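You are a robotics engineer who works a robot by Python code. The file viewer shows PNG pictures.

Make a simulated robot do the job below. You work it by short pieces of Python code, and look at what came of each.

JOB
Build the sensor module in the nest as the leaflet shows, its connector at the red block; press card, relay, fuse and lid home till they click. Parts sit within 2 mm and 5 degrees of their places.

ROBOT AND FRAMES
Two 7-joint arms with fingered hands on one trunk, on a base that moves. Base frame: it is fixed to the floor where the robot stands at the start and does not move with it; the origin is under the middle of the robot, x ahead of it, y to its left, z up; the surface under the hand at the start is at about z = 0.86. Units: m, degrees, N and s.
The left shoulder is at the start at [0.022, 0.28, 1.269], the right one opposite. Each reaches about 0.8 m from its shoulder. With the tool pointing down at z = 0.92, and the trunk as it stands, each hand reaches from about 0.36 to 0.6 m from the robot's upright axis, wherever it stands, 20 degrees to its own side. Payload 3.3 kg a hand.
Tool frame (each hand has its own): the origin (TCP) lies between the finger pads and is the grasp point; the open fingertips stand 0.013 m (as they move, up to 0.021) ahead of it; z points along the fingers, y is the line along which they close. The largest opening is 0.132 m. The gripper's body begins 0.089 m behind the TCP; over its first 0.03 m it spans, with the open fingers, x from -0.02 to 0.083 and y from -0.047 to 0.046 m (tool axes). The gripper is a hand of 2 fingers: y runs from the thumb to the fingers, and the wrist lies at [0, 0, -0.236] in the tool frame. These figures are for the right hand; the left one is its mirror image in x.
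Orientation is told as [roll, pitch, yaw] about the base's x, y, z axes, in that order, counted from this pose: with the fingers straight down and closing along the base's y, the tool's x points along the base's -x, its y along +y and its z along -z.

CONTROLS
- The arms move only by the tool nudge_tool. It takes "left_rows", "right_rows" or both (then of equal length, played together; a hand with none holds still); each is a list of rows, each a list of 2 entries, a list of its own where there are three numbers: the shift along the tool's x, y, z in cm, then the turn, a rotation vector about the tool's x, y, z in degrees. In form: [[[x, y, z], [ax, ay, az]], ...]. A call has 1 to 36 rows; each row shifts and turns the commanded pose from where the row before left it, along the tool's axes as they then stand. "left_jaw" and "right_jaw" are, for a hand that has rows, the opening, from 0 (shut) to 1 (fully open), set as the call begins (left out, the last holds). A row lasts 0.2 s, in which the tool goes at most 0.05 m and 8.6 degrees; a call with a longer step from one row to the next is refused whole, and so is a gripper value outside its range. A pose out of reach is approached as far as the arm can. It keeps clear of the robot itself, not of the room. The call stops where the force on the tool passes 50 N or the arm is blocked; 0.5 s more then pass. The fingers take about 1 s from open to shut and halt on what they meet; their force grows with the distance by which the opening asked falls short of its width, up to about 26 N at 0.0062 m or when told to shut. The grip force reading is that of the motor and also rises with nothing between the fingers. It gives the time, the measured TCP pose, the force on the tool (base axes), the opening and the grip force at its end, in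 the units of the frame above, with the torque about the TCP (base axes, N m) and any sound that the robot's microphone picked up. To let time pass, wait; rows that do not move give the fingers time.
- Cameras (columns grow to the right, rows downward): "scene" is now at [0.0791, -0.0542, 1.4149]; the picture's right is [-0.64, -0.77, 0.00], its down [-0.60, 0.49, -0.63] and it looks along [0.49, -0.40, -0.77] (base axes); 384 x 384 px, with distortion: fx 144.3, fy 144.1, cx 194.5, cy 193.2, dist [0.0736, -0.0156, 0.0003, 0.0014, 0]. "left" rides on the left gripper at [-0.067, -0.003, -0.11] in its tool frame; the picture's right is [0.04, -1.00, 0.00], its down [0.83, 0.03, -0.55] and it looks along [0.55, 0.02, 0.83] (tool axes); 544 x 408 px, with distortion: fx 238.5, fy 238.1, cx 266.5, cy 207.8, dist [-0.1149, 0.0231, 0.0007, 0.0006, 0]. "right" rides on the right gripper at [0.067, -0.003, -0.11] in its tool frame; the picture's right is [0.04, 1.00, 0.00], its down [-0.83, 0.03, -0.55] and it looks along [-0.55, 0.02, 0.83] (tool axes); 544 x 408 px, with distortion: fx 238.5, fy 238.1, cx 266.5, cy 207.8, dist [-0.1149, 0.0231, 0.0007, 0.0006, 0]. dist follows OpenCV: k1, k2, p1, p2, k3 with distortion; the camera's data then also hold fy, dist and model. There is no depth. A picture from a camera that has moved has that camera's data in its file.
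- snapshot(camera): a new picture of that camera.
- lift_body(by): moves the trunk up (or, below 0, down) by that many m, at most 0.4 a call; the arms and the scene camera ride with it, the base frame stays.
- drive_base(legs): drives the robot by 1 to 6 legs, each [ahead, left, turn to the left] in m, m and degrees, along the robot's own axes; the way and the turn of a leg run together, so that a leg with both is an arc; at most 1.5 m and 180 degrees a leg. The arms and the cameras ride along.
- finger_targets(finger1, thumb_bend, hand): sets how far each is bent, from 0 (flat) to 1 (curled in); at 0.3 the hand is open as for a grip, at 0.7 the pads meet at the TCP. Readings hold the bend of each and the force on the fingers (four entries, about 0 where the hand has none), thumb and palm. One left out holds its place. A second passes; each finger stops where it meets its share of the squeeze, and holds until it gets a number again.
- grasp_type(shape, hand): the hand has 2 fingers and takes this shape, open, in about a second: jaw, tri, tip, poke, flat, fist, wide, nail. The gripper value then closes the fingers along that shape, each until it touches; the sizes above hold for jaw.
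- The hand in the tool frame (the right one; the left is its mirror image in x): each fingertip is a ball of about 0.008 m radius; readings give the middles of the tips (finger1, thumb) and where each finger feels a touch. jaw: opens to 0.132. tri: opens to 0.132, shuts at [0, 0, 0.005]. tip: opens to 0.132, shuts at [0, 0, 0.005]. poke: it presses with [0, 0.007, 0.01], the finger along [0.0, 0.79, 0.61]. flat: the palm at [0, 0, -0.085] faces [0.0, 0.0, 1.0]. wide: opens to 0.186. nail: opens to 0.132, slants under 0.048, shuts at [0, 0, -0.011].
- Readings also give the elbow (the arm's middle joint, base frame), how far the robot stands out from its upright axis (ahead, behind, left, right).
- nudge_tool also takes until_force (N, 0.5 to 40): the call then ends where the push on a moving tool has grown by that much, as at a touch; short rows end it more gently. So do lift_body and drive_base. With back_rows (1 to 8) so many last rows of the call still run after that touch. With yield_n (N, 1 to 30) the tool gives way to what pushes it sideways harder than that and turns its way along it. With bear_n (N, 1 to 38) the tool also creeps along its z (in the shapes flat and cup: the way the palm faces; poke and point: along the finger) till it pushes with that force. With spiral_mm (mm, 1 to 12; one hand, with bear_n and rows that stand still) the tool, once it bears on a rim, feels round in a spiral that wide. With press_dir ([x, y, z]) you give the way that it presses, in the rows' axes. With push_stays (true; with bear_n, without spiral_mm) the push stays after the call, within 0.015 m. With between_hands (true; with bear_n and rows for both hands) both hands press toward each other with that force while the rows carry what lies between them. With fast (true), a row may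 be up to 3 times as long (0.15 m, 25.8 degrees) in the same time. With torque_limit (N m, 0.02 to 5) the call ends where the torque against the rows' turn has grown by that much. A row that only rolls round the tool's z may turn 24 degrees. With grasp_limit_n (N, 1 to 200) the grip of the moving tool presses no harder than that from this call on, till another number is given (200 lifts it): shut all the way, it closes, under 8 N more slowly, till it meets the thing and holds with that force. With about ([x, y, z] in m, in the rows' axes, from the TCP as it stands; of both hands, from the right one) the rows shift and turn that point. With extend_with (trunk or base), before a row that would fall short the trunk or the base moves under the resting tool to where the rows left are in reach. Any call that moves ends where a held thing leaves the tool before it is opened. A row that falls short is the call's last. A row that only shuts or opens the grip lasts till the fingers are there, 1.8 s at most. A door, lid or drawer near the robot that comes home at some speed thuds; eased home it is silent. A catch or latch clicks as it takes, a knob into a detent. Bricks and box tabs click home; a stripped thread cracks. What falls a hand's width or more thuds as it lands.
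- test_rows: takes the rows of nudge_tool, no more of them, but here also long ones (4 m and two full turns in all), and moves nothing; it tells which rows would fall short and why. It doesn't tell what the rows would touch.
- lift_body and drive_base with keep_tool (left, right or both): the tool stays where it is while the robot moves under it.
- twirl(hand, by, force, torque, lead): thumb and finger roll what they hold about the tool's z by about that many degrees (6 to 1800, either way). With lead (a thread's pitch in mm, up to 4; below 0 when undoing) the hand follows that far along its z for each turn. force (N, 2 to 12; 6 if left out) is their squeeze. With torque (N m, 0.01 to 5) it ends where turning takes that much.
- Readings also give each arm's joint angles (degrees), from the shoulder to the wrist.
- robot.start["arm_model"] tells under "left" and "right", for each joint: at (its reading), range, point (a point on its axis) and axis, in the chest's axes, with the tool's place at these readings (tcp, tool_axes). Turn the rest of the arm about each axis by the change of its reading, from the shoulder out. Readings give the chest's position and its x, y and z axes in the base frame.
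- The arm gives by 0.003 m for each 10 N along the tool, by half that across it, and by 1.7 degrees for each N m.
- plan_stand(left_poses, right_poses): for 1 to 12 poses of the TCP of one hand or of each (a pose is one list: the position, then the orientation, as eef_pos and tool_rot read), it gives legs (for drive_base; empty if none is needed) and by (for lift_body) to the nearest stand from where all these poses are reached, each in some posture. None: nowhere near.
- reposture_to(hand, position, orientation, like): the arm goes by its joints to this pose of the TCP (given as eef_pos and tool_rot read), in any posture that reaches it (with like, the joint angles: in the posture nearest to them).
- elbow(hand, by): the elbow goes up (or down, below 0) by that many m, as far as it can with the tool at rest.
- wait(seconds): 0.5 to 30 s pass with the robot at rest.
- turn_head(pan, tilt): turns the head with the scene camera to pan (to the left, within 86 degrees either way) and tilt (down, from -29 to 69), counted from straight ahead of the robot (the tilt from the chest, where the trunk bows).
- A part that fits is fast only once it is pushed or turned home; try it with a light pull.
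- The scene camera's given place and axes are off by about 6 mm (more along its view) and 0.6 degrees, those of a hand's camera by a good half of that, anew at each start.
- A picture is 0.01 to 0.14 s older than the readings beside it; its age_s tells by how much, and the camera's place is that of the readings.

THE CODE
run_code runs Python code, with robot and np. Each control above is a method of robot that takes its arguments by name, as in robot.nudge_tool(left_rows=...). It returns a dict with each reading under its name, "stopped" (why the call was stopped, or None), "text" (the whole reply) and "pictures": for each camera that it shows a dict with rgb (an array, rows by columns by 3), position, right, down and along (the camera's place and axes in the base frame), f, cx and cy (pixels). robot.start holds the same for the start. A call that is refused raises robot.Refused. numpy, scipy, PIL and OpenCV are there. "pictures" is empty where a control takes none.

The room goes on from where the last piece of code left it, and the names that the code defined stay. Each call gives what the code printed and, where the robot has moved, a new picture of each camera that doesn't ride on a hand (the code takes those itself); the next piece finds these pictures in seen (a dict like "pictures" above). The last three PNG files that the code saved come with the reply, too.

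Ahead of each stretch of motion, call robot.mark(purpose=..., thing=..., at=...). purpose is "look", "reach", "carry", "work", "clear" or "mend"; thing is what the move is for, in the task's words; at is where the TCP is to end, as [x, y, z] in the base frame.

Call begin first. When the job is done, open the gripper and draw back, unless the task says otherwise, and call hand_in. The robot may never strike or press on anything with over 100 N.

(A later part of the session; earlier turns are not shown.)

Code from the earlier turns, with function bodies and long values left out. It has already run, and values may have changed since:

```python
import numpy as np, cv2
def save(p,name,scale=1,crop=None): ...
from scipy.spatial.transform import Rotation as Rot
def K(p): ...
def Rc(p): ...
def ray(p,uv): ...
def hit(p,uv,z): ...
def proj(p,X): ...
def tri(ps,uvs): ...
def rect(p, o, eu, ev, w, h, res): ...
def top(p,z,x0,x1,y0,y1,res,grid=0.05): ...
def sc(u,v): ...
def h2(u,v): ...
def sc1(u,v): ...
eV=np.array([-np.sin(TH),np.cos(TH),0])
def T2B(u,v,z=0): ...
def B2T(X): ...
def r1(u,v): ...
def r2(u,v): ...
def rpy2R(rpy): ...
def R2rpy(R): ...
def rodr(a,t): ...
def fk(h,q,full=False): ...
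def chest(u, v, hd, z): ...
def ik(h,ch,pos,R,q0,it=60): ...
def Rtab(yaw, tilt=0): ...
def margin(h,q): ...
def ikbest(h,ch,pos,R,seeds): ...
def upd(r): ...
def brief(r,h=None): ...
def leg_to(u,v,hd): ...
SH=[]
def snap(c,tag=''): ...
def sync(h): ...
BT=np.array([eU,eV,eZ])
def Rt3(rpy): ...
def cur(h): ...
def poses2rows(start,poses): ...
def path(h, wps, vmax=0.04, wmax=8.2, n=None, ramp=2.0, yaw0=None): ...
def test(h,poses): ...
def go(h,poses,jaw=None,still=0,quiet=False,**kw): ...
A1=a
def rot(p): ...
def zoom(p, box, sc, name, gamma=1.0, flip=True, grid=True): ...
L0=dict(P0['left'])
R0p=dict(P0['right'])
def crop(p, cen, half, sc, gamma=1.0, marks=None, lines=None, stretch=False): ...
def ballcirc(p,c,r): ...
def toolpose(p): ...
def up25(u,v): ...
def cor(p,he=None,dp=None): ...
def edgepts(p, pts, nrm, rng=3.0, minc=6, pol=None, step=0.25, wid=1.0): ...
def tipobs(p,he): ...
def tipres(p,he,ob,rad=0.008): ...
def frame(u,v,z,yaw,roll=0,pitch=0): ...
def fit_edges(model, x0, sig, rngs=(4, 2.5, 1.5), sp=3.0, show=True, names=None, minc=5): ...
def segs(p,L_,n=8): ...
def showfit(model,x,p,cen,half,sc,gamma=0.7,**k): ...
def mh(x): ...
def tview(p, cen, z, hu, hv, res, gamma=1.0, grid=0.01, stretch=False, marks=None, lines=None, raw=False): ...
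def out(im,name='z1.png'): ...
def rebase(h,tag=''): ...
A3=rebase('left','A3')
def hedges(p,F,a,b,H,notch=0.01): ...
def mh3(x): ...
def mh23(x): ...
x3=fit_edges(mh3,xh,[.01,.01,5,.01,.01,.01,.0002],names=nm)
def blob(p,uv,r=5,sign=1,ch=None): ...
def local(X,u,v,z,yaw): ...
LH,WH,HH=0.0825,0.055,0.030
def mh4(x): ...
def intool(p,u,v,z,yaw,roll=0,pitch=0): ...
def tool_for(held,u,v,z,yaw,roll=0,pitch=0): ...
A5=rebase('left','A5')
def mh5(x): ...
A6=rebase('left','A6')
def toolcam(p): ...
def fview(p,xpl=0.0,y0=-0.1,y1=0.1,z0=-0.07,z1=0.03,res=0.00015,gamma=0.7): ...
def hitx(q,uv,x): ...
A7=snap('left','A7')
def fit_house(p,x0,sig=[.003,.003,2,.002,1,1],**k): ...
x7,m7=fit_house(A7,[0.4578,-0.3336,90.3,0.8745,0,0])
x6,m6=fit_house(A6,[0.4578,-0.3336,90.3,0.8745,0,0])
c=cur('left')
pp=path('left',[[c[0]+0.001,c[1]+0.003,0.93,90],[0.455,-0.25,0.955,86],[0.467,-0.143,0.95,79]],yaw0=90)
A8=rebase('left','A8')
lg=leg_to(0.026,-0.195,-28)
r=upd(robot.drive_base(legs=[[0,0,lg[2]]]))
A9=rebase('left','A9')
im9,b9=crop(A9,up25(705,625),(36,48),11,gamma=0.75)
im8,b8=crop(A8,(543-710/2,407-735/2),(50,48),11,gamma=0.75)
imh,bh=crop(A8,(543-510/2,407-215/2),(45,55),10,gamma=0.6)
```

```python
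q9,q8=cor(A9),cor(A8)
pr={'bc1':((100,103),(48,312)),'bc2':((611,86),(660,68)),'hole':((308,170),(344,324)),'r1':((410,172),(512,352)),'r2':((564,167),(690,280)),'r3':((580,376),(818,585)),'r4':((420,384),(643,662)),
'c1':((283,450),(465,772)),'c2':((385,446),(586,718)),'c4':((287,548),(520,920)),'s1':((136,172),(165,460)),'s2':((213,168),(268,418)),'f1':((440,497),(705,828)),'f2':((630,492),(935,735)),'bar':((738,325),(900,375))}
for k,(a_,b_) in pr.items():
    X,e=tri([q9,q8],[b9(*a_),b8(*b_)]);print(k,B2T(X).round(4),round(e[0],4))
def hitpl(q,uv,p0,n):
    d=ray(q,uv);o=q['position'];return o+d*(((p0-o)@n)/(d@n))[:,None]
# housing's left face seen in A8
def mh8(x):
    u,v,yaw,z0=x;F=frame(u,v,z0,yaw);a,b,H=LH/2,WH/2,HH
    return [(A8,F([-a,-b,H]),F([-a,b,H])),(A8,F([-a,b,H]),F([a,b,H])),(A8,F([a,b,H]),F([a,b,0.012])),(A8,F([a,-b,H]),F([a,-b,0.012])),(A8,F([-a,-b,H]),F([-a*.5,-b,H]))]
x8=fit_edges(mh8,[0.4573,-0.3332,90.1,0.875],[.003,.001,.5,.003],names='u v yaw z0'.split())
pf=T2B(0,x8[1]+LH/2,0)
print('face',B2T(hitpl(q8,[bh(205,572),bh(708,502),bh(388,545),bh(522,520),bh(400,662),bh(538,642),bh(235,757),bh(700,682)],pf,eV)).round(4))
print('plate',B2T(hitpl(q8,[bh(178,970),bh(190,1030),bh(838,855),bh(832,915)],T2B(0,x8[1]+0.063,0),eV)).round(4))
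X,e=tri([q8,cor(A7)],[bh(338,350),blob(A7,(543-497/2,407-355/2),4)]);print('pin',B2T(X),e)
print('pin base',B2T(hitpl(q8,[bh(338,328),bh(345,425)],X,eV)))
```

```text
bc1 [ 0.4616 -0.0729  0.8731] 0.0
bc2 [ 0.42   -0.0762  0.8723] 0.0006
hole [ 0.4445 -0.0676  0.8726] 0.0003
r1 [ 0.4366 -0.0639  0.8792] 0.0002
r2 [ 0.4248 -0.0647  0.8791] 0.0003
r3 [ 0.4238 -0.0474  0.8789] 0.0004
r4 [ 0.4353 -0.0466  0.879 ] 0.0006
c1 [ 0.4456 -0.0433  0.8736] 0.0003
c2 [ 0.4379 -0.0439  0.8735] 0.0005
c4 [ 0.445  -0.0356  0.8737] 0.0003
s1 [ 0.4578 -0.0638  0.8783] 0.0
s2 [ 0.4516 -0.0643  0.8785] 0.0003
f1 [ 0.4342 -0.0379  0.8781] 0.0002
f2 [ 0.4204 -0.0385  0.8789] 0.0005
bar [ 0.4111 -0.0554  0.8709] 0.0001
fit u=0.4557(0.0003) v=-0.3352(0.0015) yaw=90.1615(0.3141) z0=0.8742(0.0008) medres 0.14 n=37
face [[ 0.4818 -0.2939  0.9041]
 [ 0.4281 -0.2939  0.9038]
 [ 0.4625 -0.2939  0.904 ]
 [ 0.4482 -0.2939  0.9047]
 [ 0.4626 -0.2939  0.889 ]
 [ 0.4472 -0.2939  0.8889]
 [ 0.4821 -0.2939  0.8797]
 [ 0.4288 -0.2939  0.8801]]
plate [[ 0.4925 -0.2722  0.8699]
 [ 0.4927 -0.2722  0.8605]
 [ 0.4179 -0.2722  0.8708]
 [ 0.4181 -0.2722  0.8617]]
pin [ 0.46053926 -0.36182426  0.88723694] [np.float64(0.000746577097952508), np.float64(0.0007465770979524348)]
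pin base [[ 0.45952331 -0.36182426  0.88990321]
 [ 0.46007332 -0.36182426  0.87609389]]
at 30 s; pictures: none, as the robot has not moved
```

```python
def rectE(p,F,x0,x1,y0,y1,z,which='abcd',pol=None):
    E={'a':(F([x0,y0,z]),F([x1,y0,z])),'b':(F([x1,y0,z]),F([x1,y1,z])),'c':(F([x1,y1,z]),F([x0,y1,z])),'d':(F([x0,y1,z]),F([x0,y0,z]))}
    return [(p,)+E[k] for k in which]
# part frame: x toward the red block (+v), y toward the robot (-u), z up
def mb(x):
    u,v,yaw,z,Lb,Wb=x;F=frame(u,v,z,yaw);a,b=Lb/2,Wb/2
    return rectE(A9,F,-a,a,-b,b,0,'acd')+rectE(A9,F,-a,a,-b,b,-0.0016,'b')+rectE(A8,F,-a,0,-b,b,0,'acd')
xb=fit_edges(mb,[0.4385,-0.0415,94,0.873,0.066,0.041],[.003,.003,2,.003,.003,.003],names='u v yaw z L W'.split())
def bl(X): return local(X,xb[0],xb[1],xb[3],xb[2])
zb_=xb[3]
bot=hit(q9,[b9(328,840),b9(498,833)],zb_);print('block bottom',[bl(X).round(4) for X in bot])
Fb=frame(xb[0],xb[1],xb[3],xb[2]);nx=Fb([1,0,0])-Fb([0,0,0])
tp=hitpl(q9,[b9(320,772),b9(515,760)],bot.mean(0),nx);print('block top',[bl(X).round(4) for X in tp])
hb=tp[:,2].mean()
print([bl(X).round(4) for X in hit(q9,[b9(309,589),b9(501,583),b9(515,760),b9(320,772)],hb)])
for z in (0.885,0.887,0.889,0.891):
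    print(z,B2T(hit(q9,[b9(309,589),b9(501,583),b9(515,760),b9(320,772)],z)).mean(0).round(4),B2T(hit(cor(L0),[h2(678,15)],z)).round(4))
print('holes',[bl(X).round(4) for X in hit(q9,[b9(308,170),b9(597,818)],zb_-0.0008)],bl(hit(q8,[b8(344,324)],zb_-0.0008)[0]))
for z in (0.879,0.881,0.883,0.885): print('pipe socket',z,[bl(X).round(4) for X in hit(q9,[b9(190,683)],z)],bl(hit(q9,[b9(190,790)],zb_)[0]).round(4),bl(hit(q9,[b9(190,755),b9(190,612)],z)[0]).round(4))
# pins in the housing's frame
for p,xx,uvs in ((A7,x7,[(543-497/2,407-355/2),(543-557/2,407-505/2)]),(A3,[x3[0],x3[1],x3[2],x3[6]],[up25(672,451),up25(756,636)])):
    for d in (0.014,0.016,0.018):
        print(p['tag'],d,[local(hit(cor(p),[blob(p,uv,4)],xx[3]+HH-d)[0],xx[0],xx[1],xx[3]+HH,xx[2]).round(4) for uv in uvs])
im,b7=crop(A7,(543-500/2,407-440/2),(70,85),7,gamma=0.4);out(im,'z1.png')
out(tview(A9,(0.4385,-0.0415),0.879,0.03,0.045,0.00008,gamma=0.7,grid=0.005),'z2.png')
```

```text
fit u=0.4387(0.0001) v=-0.0410(0.0001) yaw=93.7533(0.1686) z=0.8722(0.0003) L=0.0679(0.0001) W=0.0419(0.0001) medres 0.16 n=135
block bottom [array([ 0.026 , -0.0047,  0.    ]), array([0.0261, 0.007 , 0.    ])]
block top [array([ 0.026 , -0.0052,  0.0166]), array([0.026 , 0.0072, 0.0174])]
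[array([ 0.0139, -0.0054,  0.017 ]), array([0.0141, 0.0072, 0.017 ]), array([0.0259, 0.0073, 0.017 ]), array([ 0.0262, -0.0052,  0.017 ])]
0.885 [ 0.4364 -0.0225  0.885 ] [[ 0.4382 -0.0207  0.885 ]]
0.887 [ 0.4364 -0.0218  0.887 ] [[ 0.4378 -0.0203  0.887 ]]
0.889 [ 0.4365 -0.0212  0.889 ] [[ 0.4373 -0.0199  0.889 ]]
0.891 [ 0.4365 -0.0205  0.891 ] [[ 0.4369 -0.0195  0.891 ]]
holes [array([-0.0275, -0.0043, -0.0008]), array([ 0.0251,  0.014 , -0.0008])] [-0.02693347 -0.00339994 -0.0008    ]
pipe socket 0.879 [array([ 0.0167, -0.0138,  0.0068])] [ 0.0221 -0.0142  0.    ] [ 0.0217 -0.0139  0.0068]
pipe socket 0.881 [array([ 0.0173, -0.0137,  0.0088])] [ 0.0221 -0.0142  0.    ] [ 0.0223 -0.0138  0.0088]
pipe socket 0.883 [array([ 0.018 , -0.0136,  0.0108])] [ 0.0221 -0.0142  0.    ] [ 0.0229 -0.0137  0.0108]
pipe socket 0.885 [array([ 0.0186, -0.0135,  0.0128])] [ 0.0221 -0.0142  0.    ] [ 0.0235 -0.0136  0.0128]
A7 0.014 [array([-0.0256, -0.0034, -0.014 ]), array([ 0.0241,  0.0136, -0.014 ])]
A7 0.016 [array([-0.0272, -0.0036, -0.016 ]), array([ 0.0233,  0.0137, -0.016 ])]
A7 0.018 [array([-0.0288, -0.0039, -0.018 ]), array([ 0.0226,  0.0137, -0.018 ])]
A3 0.014 [array([-0.0254, -0.0042, -0.014 ]), array([ 0.0238,  0.0128, -0.014 ])]
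A3 0.016 [array([-0.027 , -0.0042, -0.016 ]), array([ 0.023 ,  0.0131, -0.016 ])]
A3 0.018 [array([-0.0286, -0.0042, -0.018 ]), array([ 0.0223,  0.0133, -0.018 ])]
at 30 s; pictures: z1.png, z2.png
```

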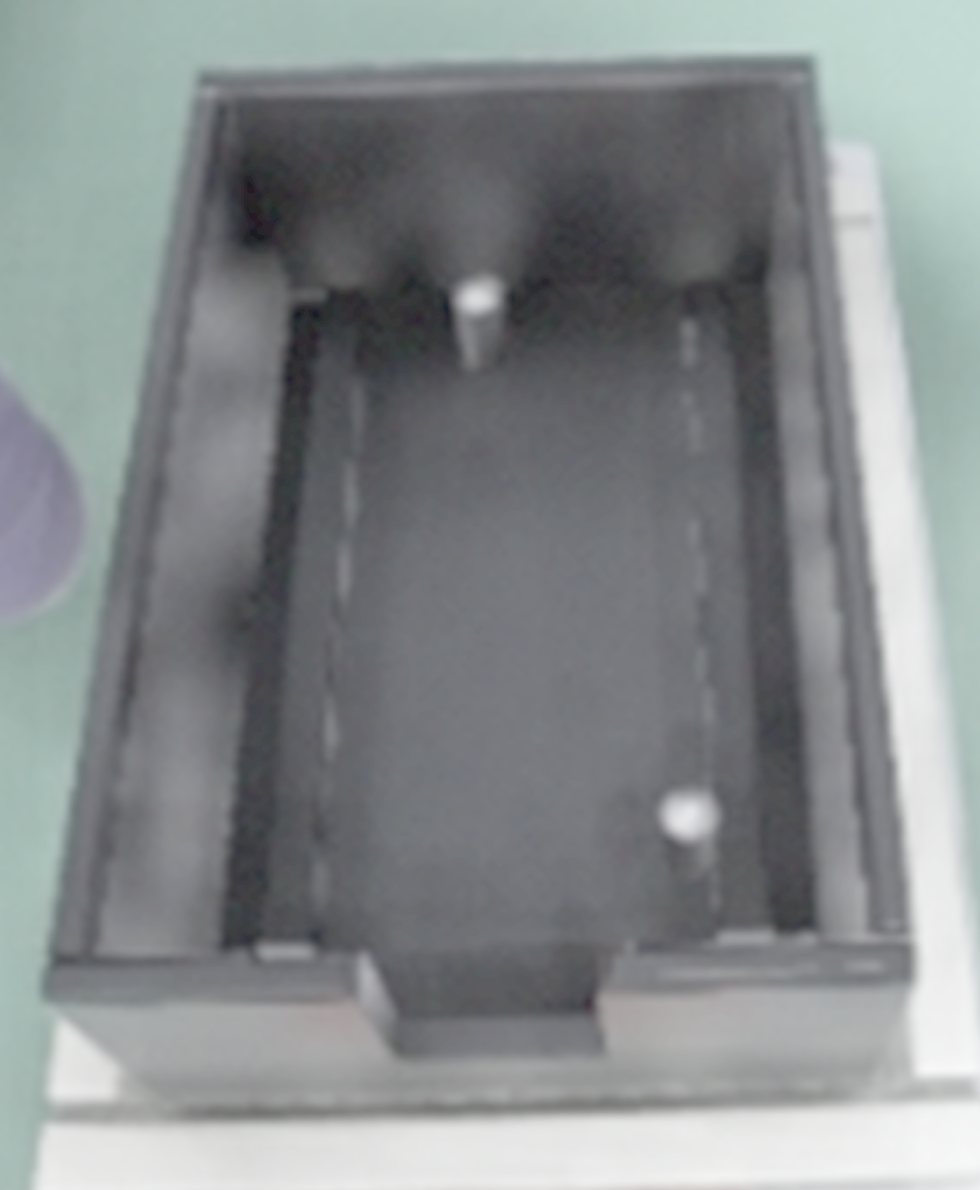

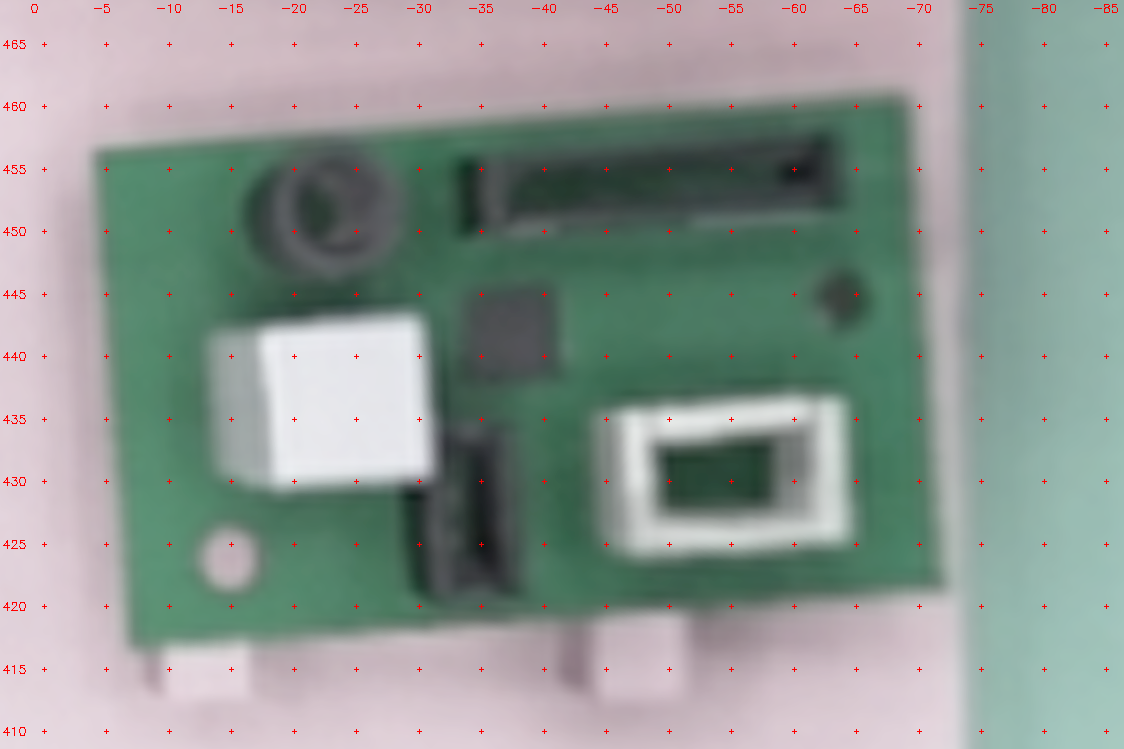

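```python
F7=frame(x7[0],x7[1],x7[3]+HH,x7[2]);q7=cor(A7);n7=F7([1,0,0])-F7([0,0,0])
print('rail ends',[local(X,x7[0],x7[1],x7[3]+HH,x7[2]).round(4) for X in hitpl(q7,[b7(340,292),b7(710,287),b7(580,340),b7(225,100),b7(790,85)],F7([-0.0385,0,0]),n7)])
print('rim inner',[local(X,x7[0],x7[1],x7[3]+HH,x7[2]).round(4) for X in hit(q7,[b7(218,90),b7(797,75),b7(885,935),b7(88,955),b7(358,975),b7(625,965)],x7[3]+HH)])
ima,ba=crop(A7,(543-500/2,407-135/2),(28,52),10,gamma=0.9)
imb,bb=crop(A5,up25(625,205),(28,52),10,gamma=0.9)
imc,bc=crop(A1,up25(970,440),(26,26),20,gamma=0.9)
out(np.hstack([ima,imb]),'z1.png');out(imc,'z2.png')
# side view of the strip from the start picture of the right camera
imd,bd=crop(R0p,h2(170,228),(62,30),11,gamma=0.9);out(imd,'z3.png')
```

```text
rail ends [array([-0.0385, -0.0191, -0.0284]), array([-0.0385,  0.0185, -0.0291]), array([-0.0385,  0.0049, -0.0374]), array([-0.0385, -0.025 , -0.0011]), array([-0.0385,  0.025 , -0.001 ])]
rim inner [array([-0.0386, -0.0254,  0.    ]), array([-0.0387,  0.0256,  0.    ]), array([0.0378, 0.0255, 0.    ]), array([ 0.0379, -0.0248,  0.    ]), array([ 0.0394, -0.0075,  0.    ]), array([0.0392, 0.0091, 0.    ])]
at 30 s; pictures: z1.png, z2.png, z3.png
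```

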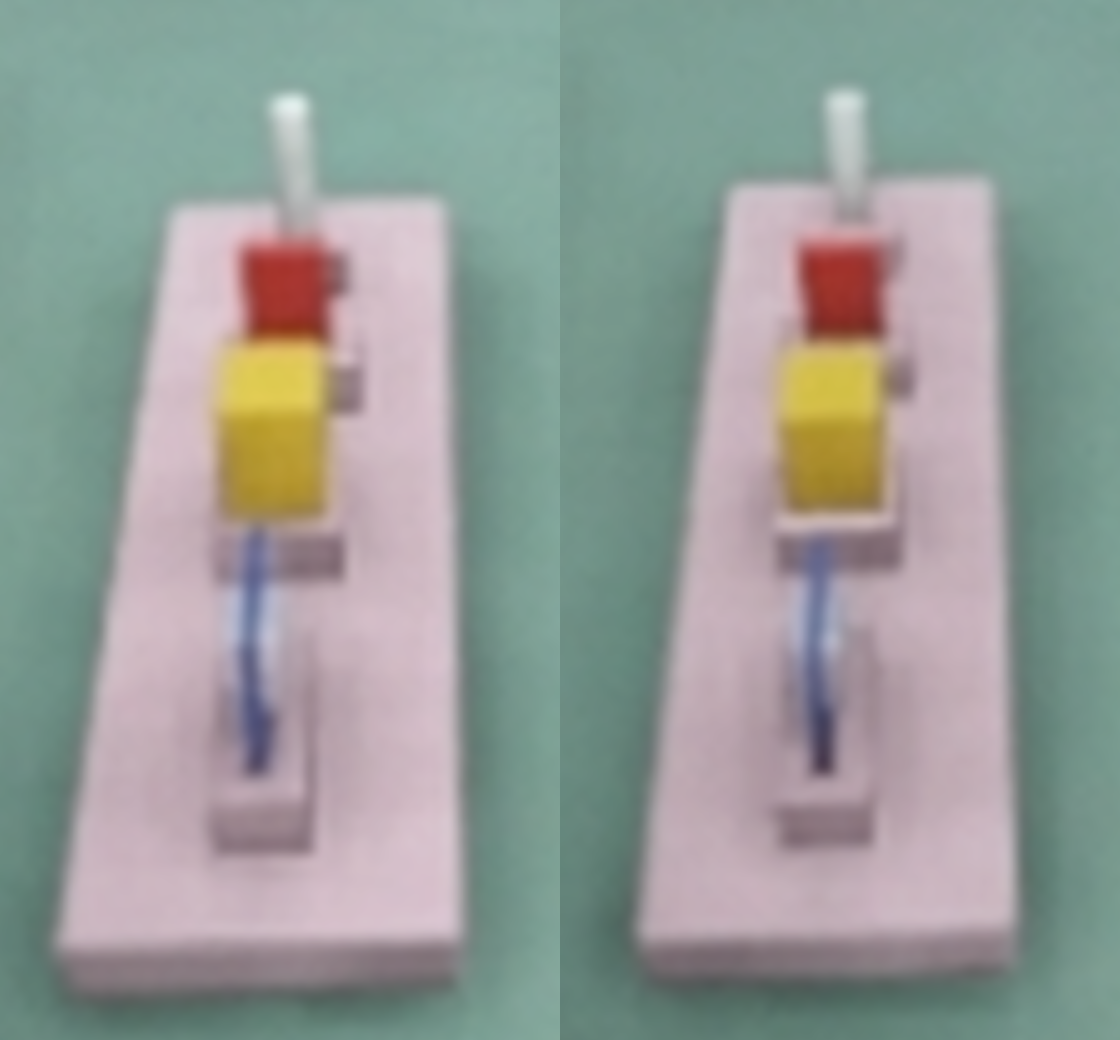

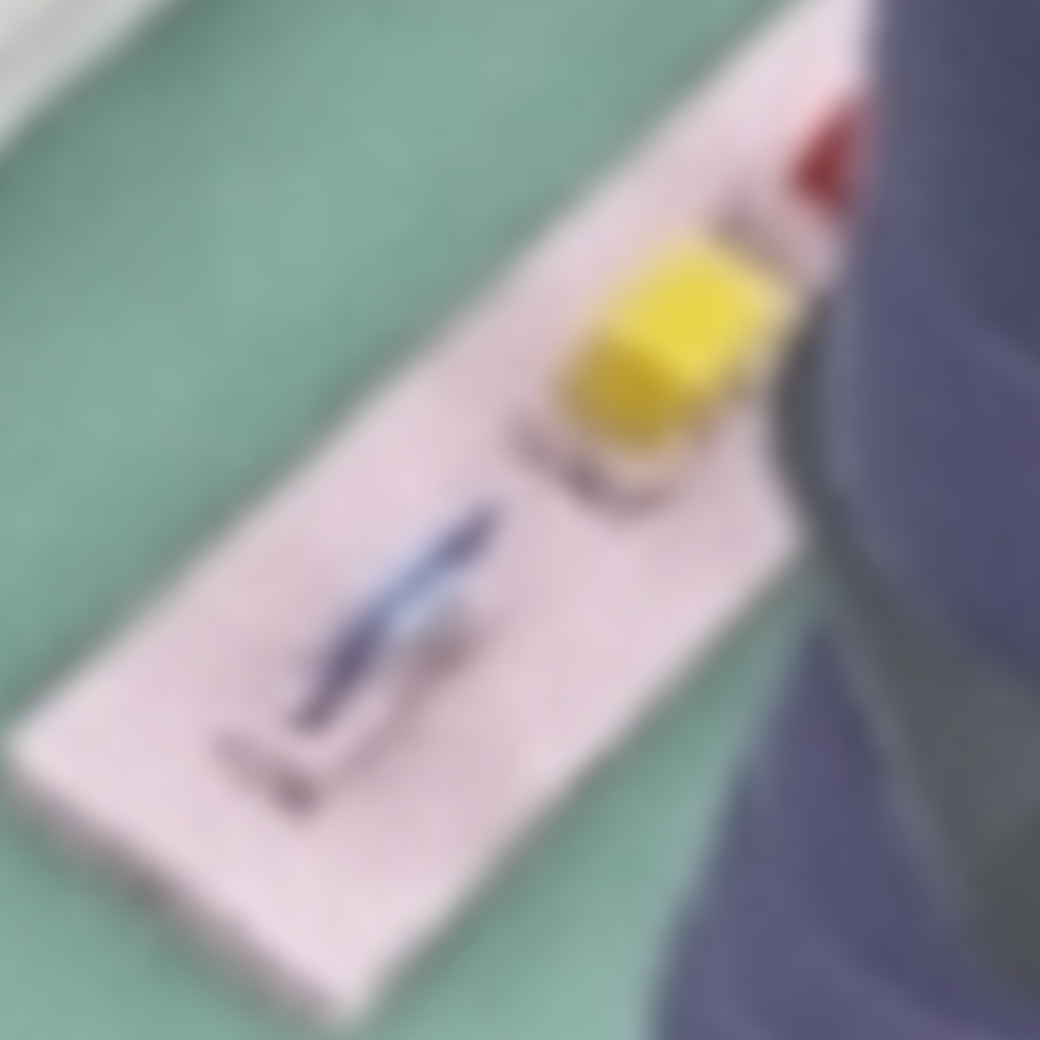

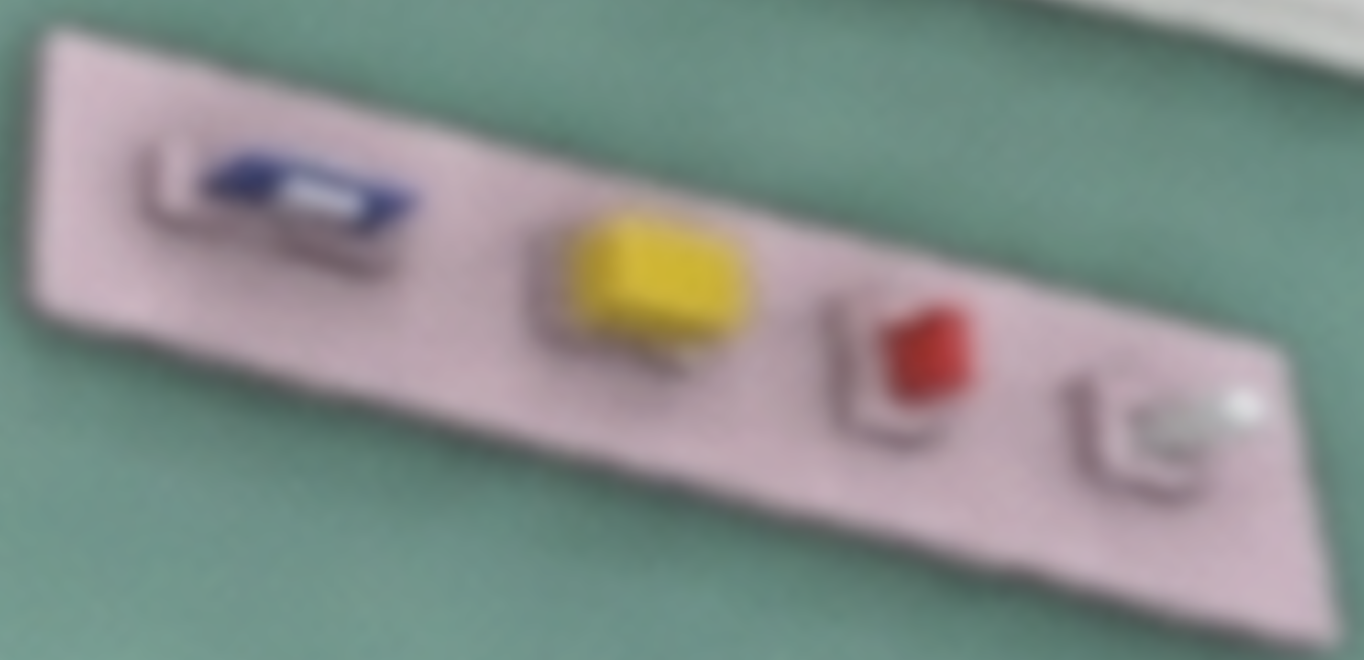

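```python
zt=0.862
b0=hit(q7,[ba(62,995),ba(460,982)],zt);print('strip bottom',B2T(b0).round(4))
t0=hitpl(q7,[ba(55,945),ba(465,935)],b0.mean(0),eV);print('strip top',B2T(t0).round(4));zs=t0[:,2].mean()
print('strip far',B2T(hit(q7,[ba(172,205),ba(445,200)],zs)).round(4))
b1=hit(q7,[ba(215,855),ba(312,852)],zs);print('card holder',B2T(b1).round(4));t1=hitpl(q7,[ba(212,808),ba(308,803)],b1.mean(0),eV);print(B2T(t1).round(4));zh=t1[:,2].mean()
c1=hit(q7,[ba(258,775)],zh);print('card left',B2T(c1).round(4));t2=hitpl(q7,[ba(249,652)],c1[0],eV);print('card top',B2T(t2).round(4),B2T(hit(q7,[ba(258,528)],t2[0,2])).round(4))
b2=hit(q7,[ba(220,582),ba(345,580)],zs);print('relay holder',B2T(b2).round(4));t3=hitpl(q7,[ba(218,538),ba(342,533)],b2.mean(0),eV);print(B2T(t3).round(4))
c2=hit(q7,[ba(222,520),ba(327,515)],zh);print('relay low',B2T(c2).round(4));t4=hitpl(q7,[ba(215,410),ba(325,405)],c2.mean(0),eV);print('relay top',B2T(t4).round(4),B2T(hit(q7,[ba(225,340),ba(328,338)],t4[:,2].mean())).round(4))
b3=hit(q7,[ba(360,413)],zs);print('fuse holder',B2T(b3).round(4));print('fuse top',B2T(hitpl(q7,[ba(242,243),ba(327,242)],b3[0]-eV*0.0075,eV)).round(4))
b4=hit(q7,[ba(345,295)],zs);print('pipe holder',B2T(b4).round(4));print('pipe top',B2T(hitpl(q7,[ba(290,104)],b4[0]-eV*0.007,eV)).round(4))
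q1=cor(A1)
print(tri([q7,q1],[ba(249,652),bc(372,622)])[0]@BT.T,tri([q7,q1],[ba(258,528),bc(500,503)])[0]@BT.T,tri([q7,q1],[ba(270,408),bc(650,360)])[0]@BT.T,tri([q7,q1],[ba(55,945),bc(0,745)])[0]@BT.T)
```

```text
strip bottom [[ 0.4872 -0.4638  0.862 ]
 [ 0.4477 -0.4643  0.862 ]]
strip top [[ 0.487  -0.464   0.8677]
 [ 0.4471 -0.464   0.8677]]
strip far [[ 0.4876 -0.6457  0.8677]
 [ 0.4479 -0.6454  0.8677]]
card holder [[ 0.4722 -0.4785  0.8677]
 [ 0.4624 -0.4786  0.8677]]
[[ 0.4719 -0.4785  0.873 ]
 [ 0.4624 -0.4785  0.8733]]
card left [[ 0.4676 -0.484   0.8732]]
card top [[ 0.4673 -0.484   0.8865]] [[ 0.4675 -0.5088  0.8865]]
relay holder [[ 0.4746 -0.5337  0.8677]
 [ 0.4601 -0.5335  0.8677]]
[[ 0.4743 -0.5336  0.873 ]
 [ 0.4601 -0.5336  0.8733]]
relay low [[ 0.474  -0.5376  0.8732]
 [ 0.462  -0.5382  0.8732]]
relay top [[ 0.4736 -0.5379  0.8857]
 [ 0.4614 -0.5379  0.886 ]] [[ 0.4734 -0.5557  0.8859]
 [ 0.4615 -0.5556  0.8859]]
fuse holder [[ 0.4591 -0.5763  0.8677]]
fuse top [[ 0.4728 -0.5838  0.8859]
 [ 0.4623 -0.5838  0.8858]]
pipe holder [[ 0.4617 -0.6125  0.8677]]
pipe top [[ 0.4679 -0.6195  0.8898]]
[ 0.46797522 -0.48635694  0.88528737] [ 0.46730796 -0.50440745  0.88870443] [ 0.46710556 -0.53045335  0.88917291] [ 0.48713859 -0.46268631  0.86869538]
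at 30 s; pictures: none, as the robot has not moved
```

```python
ims=[]
for p in (A6,A9):
    row=[];t,R=toolpose(p);q=cor(p)
    for tip in p['tips']:
        c=t+R@tip;im,_=crop(p,proj(q,c)[0],(36,30),9,gamma=0.55,lines=[ballcirc(q,c,0.0082)]);row.append(im)
    ims.append(np.hstack(row[::-1]))
out(np.vstack(ims));out(fview(A9,-0.010,y0=-0.08,y1=0.08,res=0.00012),'z2.png')
```

```text
at 30 s; pictures: z1.png, z2.png
```

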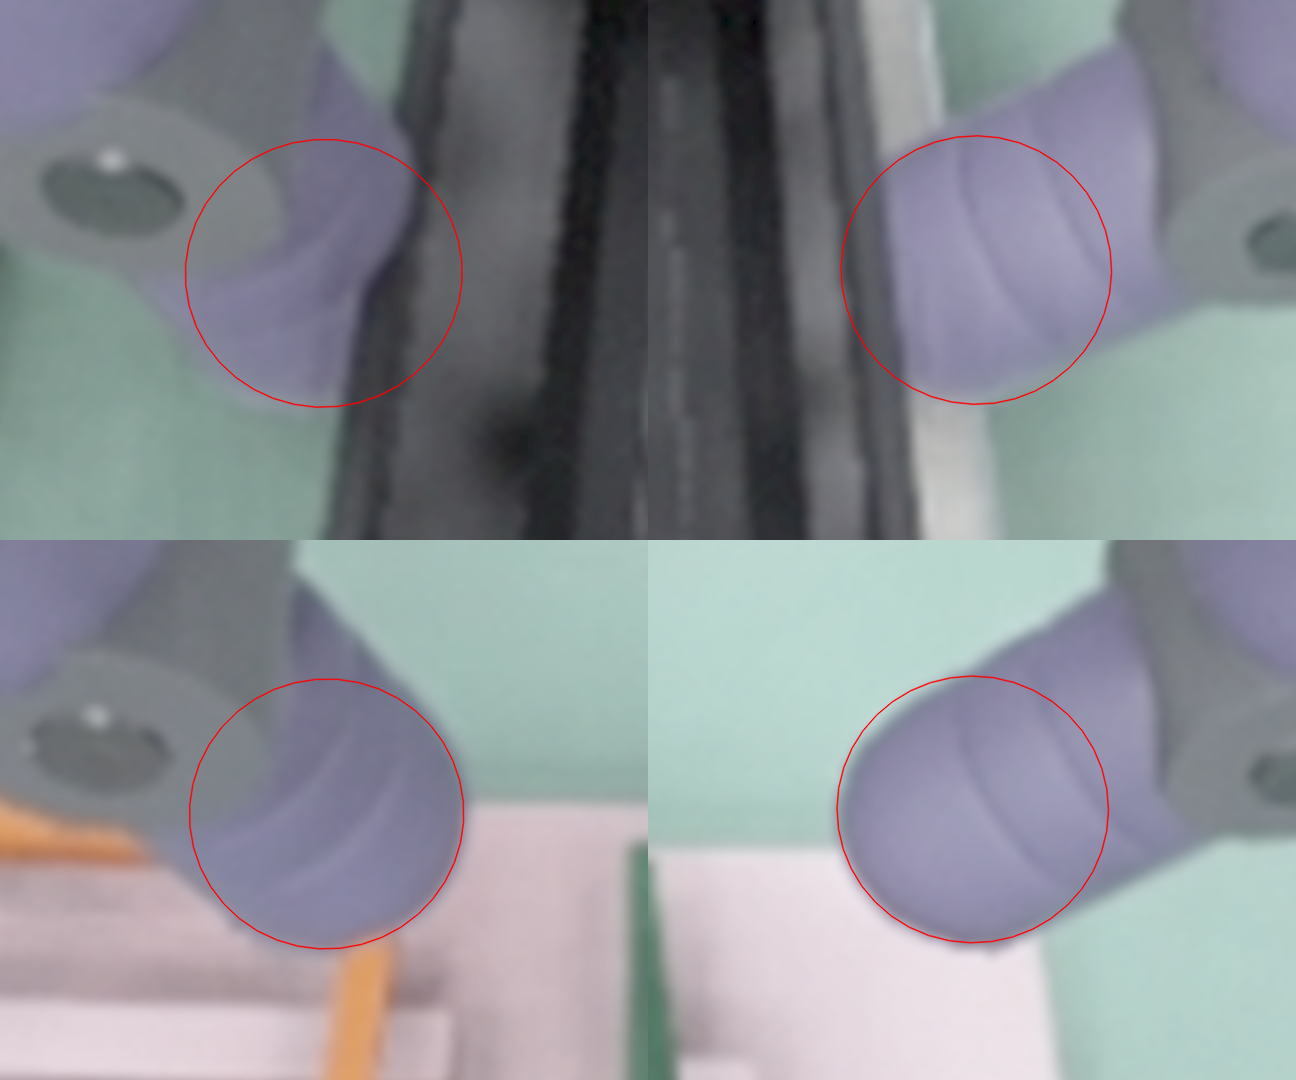

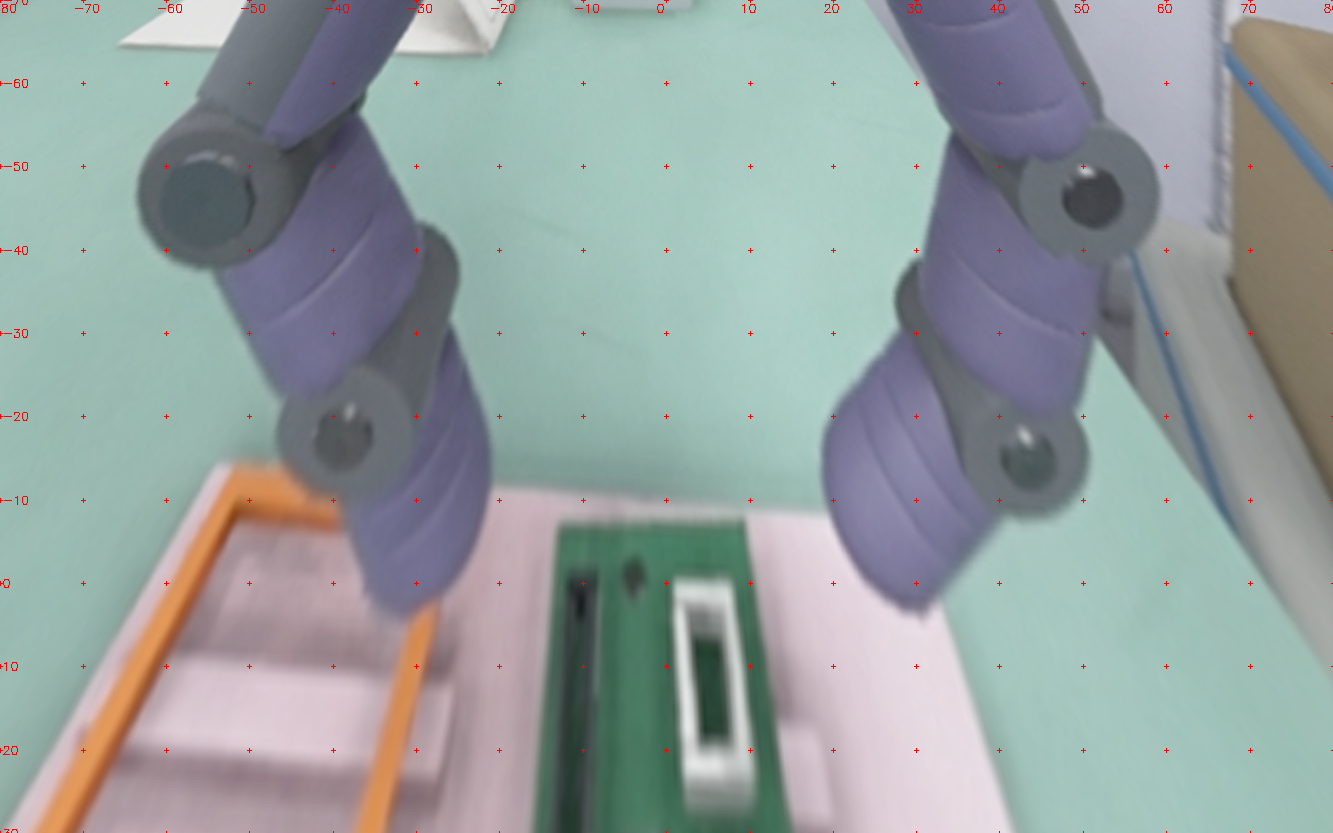

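```python
A4a=[p for p in SH if p['tag']=='A4'][0]
xa,ma=fit_house(A4a,[0.6965,-0.1262,160,0.8644,0,0],rngs=(6,4,2,1.5))
hl=intool(A4a,xa[0],xa[1],xa[3],xa[2]);print('housing centre in tool',hl[0],'wall at',hl[0][1]+WH/2)
qq=toolcam(A4a)
print('J3',hitx(qq,[up25(926,500)],-0.0095),'A6 J3',hitx(qq,[up25(875,505)],-0.0095),'A9 J3',hitx(qq,[up25(937,498)],-0.0095),A9['tips'],A6['tips'])
print('thumb J3 A4a',hitx(qq,[up25(412,503)],-0.0105),'A6',hitx(qq,[up25(425,503)],-0.0105),'A9',hitx(qq,[up25(491,503)],-0.0105),'A3',hitx(qq,[up25(398,502)],-0.0105))
hl=intool(A6,x6[0],x6[1],x6[3],x6[2]);print('A6 housing in tool',hl[0],hl[0][1]+WH/2,hl[0][1]-WH/2)
t,R=toolpose(A4a);q=cor(A4a)
c=t+R@np.array([0,0.029,0.0048]);out(crop(A4a,proj(q,c)[0],(36,30),12,gamma=0.55,lines=[ballcirc(q,c,0.008)])[0])
```

```text
fit u=0.6969(0.0001) v=-0.1258(0.0001) yaw=160.2860(0.0843) z0=0.8641(0.0001) roll=-0.0021(0.3349) pitch=-0.0454(0.1167) medres 0.17 n=178
housing centre in tool [ 0.00101214 -0.00724284  0.02844501] wall at 0.020257163794855048
J3 [[-0.0095      0.04155889 -0.01385478]] A6 J3 [[-0.0095      0.03191338 -0.01267535]] A9 J3 [[-0.0095      0.04353738 -0.01442885]] [[ 0.0002  0.0311  0.0044]
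 [-0.0003 -0.0325  0.0046]] [[-0.0004  0.0179  0.0048]
 [-0.0002 -0.0483  0.0049]]
thumb J3 A4a [[-0.0105     -0.05256457 -0.01949021]] A6 [[-0.0105     -0.05020928 -0.01936724]] A9 [[-0.0105     -0.03837504 -0.01874468]] A3 [[-0.0105     -0.05497893 -0.01994072]]
A6 housing in tool [ 0.00075764 -0.01571056  0.02769948] 0.011789436297547501 -0.0432105637024525
at 30 s; pictures: z1.png
```

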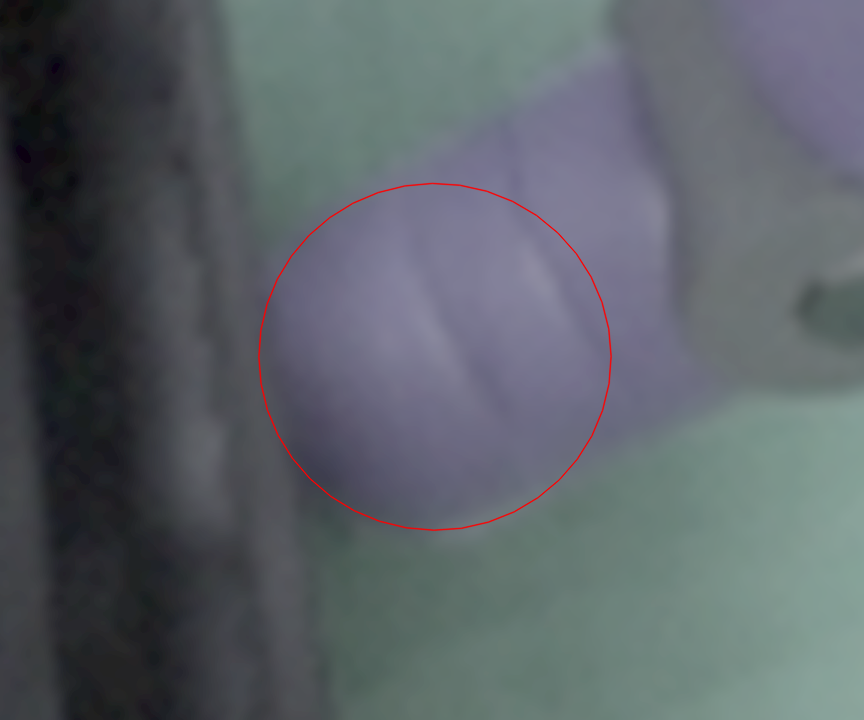

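```python
g=B2T(Fb([0.020,0.001,0.017]));print(g)
GZ=g[2]-0.002+0.0047
pp=path('left',[[g[0],g[1]-0.002,0.918,170],[g[0],g[1]-0.0005,GZ+0.004,183.75]],vmax=0.02,yaw0=93);test('left',pp)
r=go('left',pp,jaw=0.17);print(r['left_fingertips'])
B1=rebase('left','B1')
save(rot(B1),'l.png',2.5)
im,bb1=crop(B1,proj(cor(B1),T2B(0.4387,-0.036,0.878))[0],(85,60),8,gamma=0.8);out(im)
```

```text
[ 0.43644048 -0.02112064  0.88919438]
14 every row is in reach
left fingertips at the last pose, as now bent (base frame): [[0.408, -0.169, 0.892], [0.421, -0.107, 0.892]]
t=33.7 stop=None
 left T[ 0.4356 -0.0224  0.8969] rpy[   0.    -0.1 -176.2] F[ 0.6  0.3 -1.1] M[0.01 0.03 0.  ] w=0.0226 g=0.0 q=[  99.   57. -120.  127.  -68.  -10.   98.]
  left joints allow a turn about the tool's z of: [270.0, -70.0]
  cmd [   0.4364   -0.0216    0.8959    0.        0.     -176.25  ]
[[0.0002, 0.0189, 0.0048], [0.0003, -0.0192, 0.0052]]
  act [0.4374, -0.0216, 0.8954, -0.0771, -0.1003, -176.2187] diff mm/deg [0.9, -0.0, -0.5, -0.1, -0.1, 0.0]
at 34 s; pictures: scene, l.png, z1.png
```

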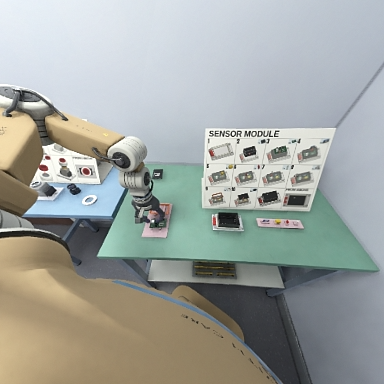

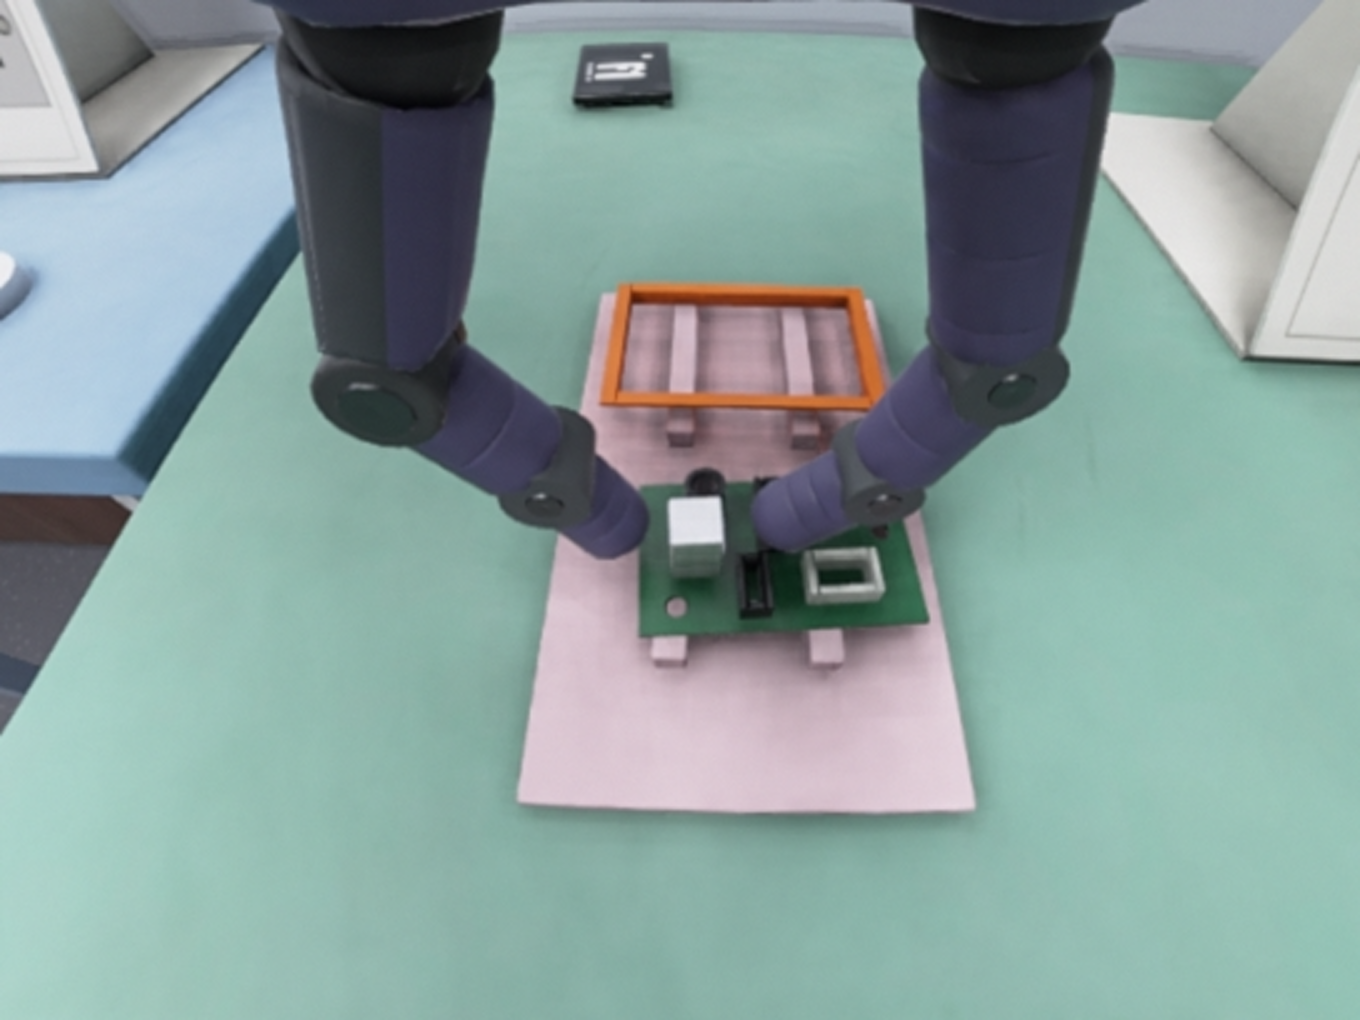

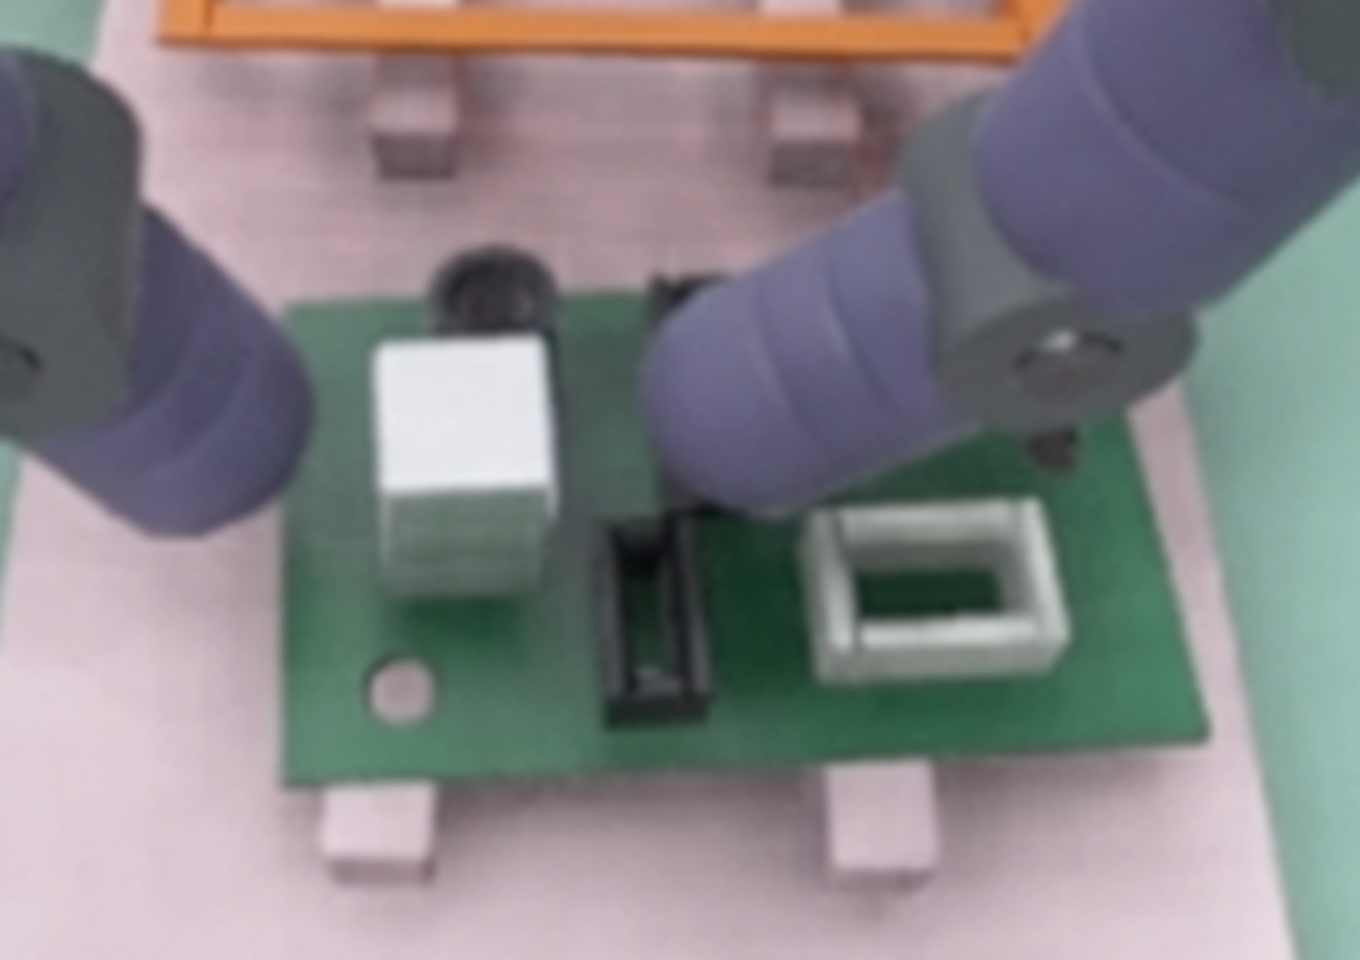

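```python
LB,WB=0.068,0.042
def partcam(p,u,v,z,yaw,roll=0,pitch=0):
    # picture with its camera in the part's frame
    q=cor(p);Ro=BT.T@Rot.from_euler('xyz',[roll,pitch,yaw],degrees=True).as_matrix();Rq=Ro.T@Rc(q);o=dict(q)
    o.update(position=Ro.T@(q['position']-T2B(u,v,z)),right=Rq[:,0],down=Rq[:,1],along=Rq[:,2]);return o
def mB1(x):
    u,v,yaw,z=x;F=frame(u,v,z,yaw);a,b=LB/2,WB/2
    return [(B1,F([a,b,0]),F([a,-0.006,0])),(B1,F([-a,b,0]),F([-a,-0.004,0])),(B1,F([a,-b,0]),F([0.024,-b,0])),(B1,F([0.012,-b,0]),F([0.006,-b,0])),(B1,F([a,b,-0.0016]),F([-a,b,-0.0016]))]
def m9(x):
    u,v,yaw,z=x;F=frame(u,v,z,yaw);a,b=LB/2,WB/2
    return rectE(A9,F,-a,a,-b,b,0,'acd')+rectE(A9,F,-a,a,-b,b,-0.0016,'b')
def m8(x):
    u,v,yaw,z=x;F=frame(u,v,z,yaw);a,b=LB/2,WB/2
    return rectE(A8,F,-a,0,-b,b,0,'acd')
nm4='u v yaw z'.split()
xB1=fit_edges(mB1,xb[:4],[.003,.003,2,.003],names=nm4);x9=fit_edges(m9,xb[:4],[.003,.003,2,.003],names=nm4);x8b=fit_edges(m8,xb[:4],[.003,.003,2,.001],names=nm4)
cB1=partcam(B1,xB1[0],xB1[1],xB1[3],xB1[2]);c9=partcam(A9,x9[0],x9[1],x9[3],x9[2]);c8=partcam(A8,x8b[0],x8b[1],x8b[3],x8b[2])
prs={'blk1':((320,772),(375,343)),'blk2':((309,589),(544,337)),'blk3':((501,583),(555,482)),'blk4':((515,760),(381,490)),'pipe':((190,683),(494,294)),'holeN':((597,818),(402,688)),
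'r1':((410,172),(1040,497)),'r3':((580,376),(832,647)),'r2':((564,167),(1070,640)),'r4':((420,384),(812,505)),'f2':((630,492),(711,695))}
for k,(a_,b_) in prs.items():
    X,e=tri([c9,cB1],[b9(*a_),bb1(*b_)]);print(k,(X*1000).round(1),round(e[0]*1000,2))
print('block in tool',intool(B1,*B2T(frame(xB1[0],xB1[1],xB1[3],xB1[2])([0.02,0.001,0.017])),0)[0])
def pview(q,z,x0,x1,y0,y1,res,gamma=0.7,grid=0.005):
    # part frame top view: +x to the left, +y down
    im=rect(q,[x1,y0,z],[-1,0,0],[0,1,0],x1-x0,y1-y0,res).copy();im=(255*(im/255.)**gamma).astype(np.uint8)
    f=lambda x,y:(int(round((x1-x)/res)),int(round((y-y0)/res)))
    xs=np.arange(np.ceil(x0/grid),np.floor(x1/grid)+1)*grid;ys=np.arange(np.ceil(y0/grid),np.floor(y1/grid)+1)*grid
    for y in ys:
        cv2.putText(im,'%.0f'%(y*1000),(2,f(0,y)[1]+4),0,0.4,(255,0,0),1)
        for x in xs: cv2.drawMarker(im,f(x,y),(255,0,0),cv2.MARKER_CROSS,5,1)
    for x in xs: cv2.putText(im,'%.0f'%(x*1000),(f(x,0)[0]-8,12),0,0.4,(255,0,0),1)
    return im
out(np.vstack([pview(c,0.006,-0.036,0.036,-0.023,0.023,0.00009,gamma=0.6) for c in (c9,c8,cB1)]))
```

```text
fit u=0.4401(0.0001) v=-0.0400(0.0001) yaw=94.1817(0.1677) z=0.8720(0.0003) medres 0.12 n=67
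fit u=0.4389(0.0001) v=-0.0413(0.0001) yaw=94.0396(0.1636) z=0.8713(0.0003) medres 0.06 n=84
fit u=0.4388(0.0002) v=-0.0426(0.0001) yaw=94.0234(0.3922) z=0.8740(0.0007) medres 0.08 n=49
blk1 [26.1 -5.2 16.7] 0.02
blk2 [13.9 -5.3 16.6] 0.19
blk3 [14.2  7.2 17.6] 0.03
blk4 [26.   7.2 17.3] 0.08
pipe [ 17.3 -13.8   9.7] 0.26
holeN [25.2 14.  -0.5] 0.11
r1 [-23.    3.8   6.2] 0.19
r3 [-5.4 15.2  6.3] 0.04
r2 [-22.7  15.6   6.6] 0.2
r4 [-5.7  3.4  5.7] 0.02
f2 [ 3.5 18.   5.5] 0.01
block in tool [ 0.00037941 -0.00144656  0.00641705]
at 34 s; pictures: z1.png
```

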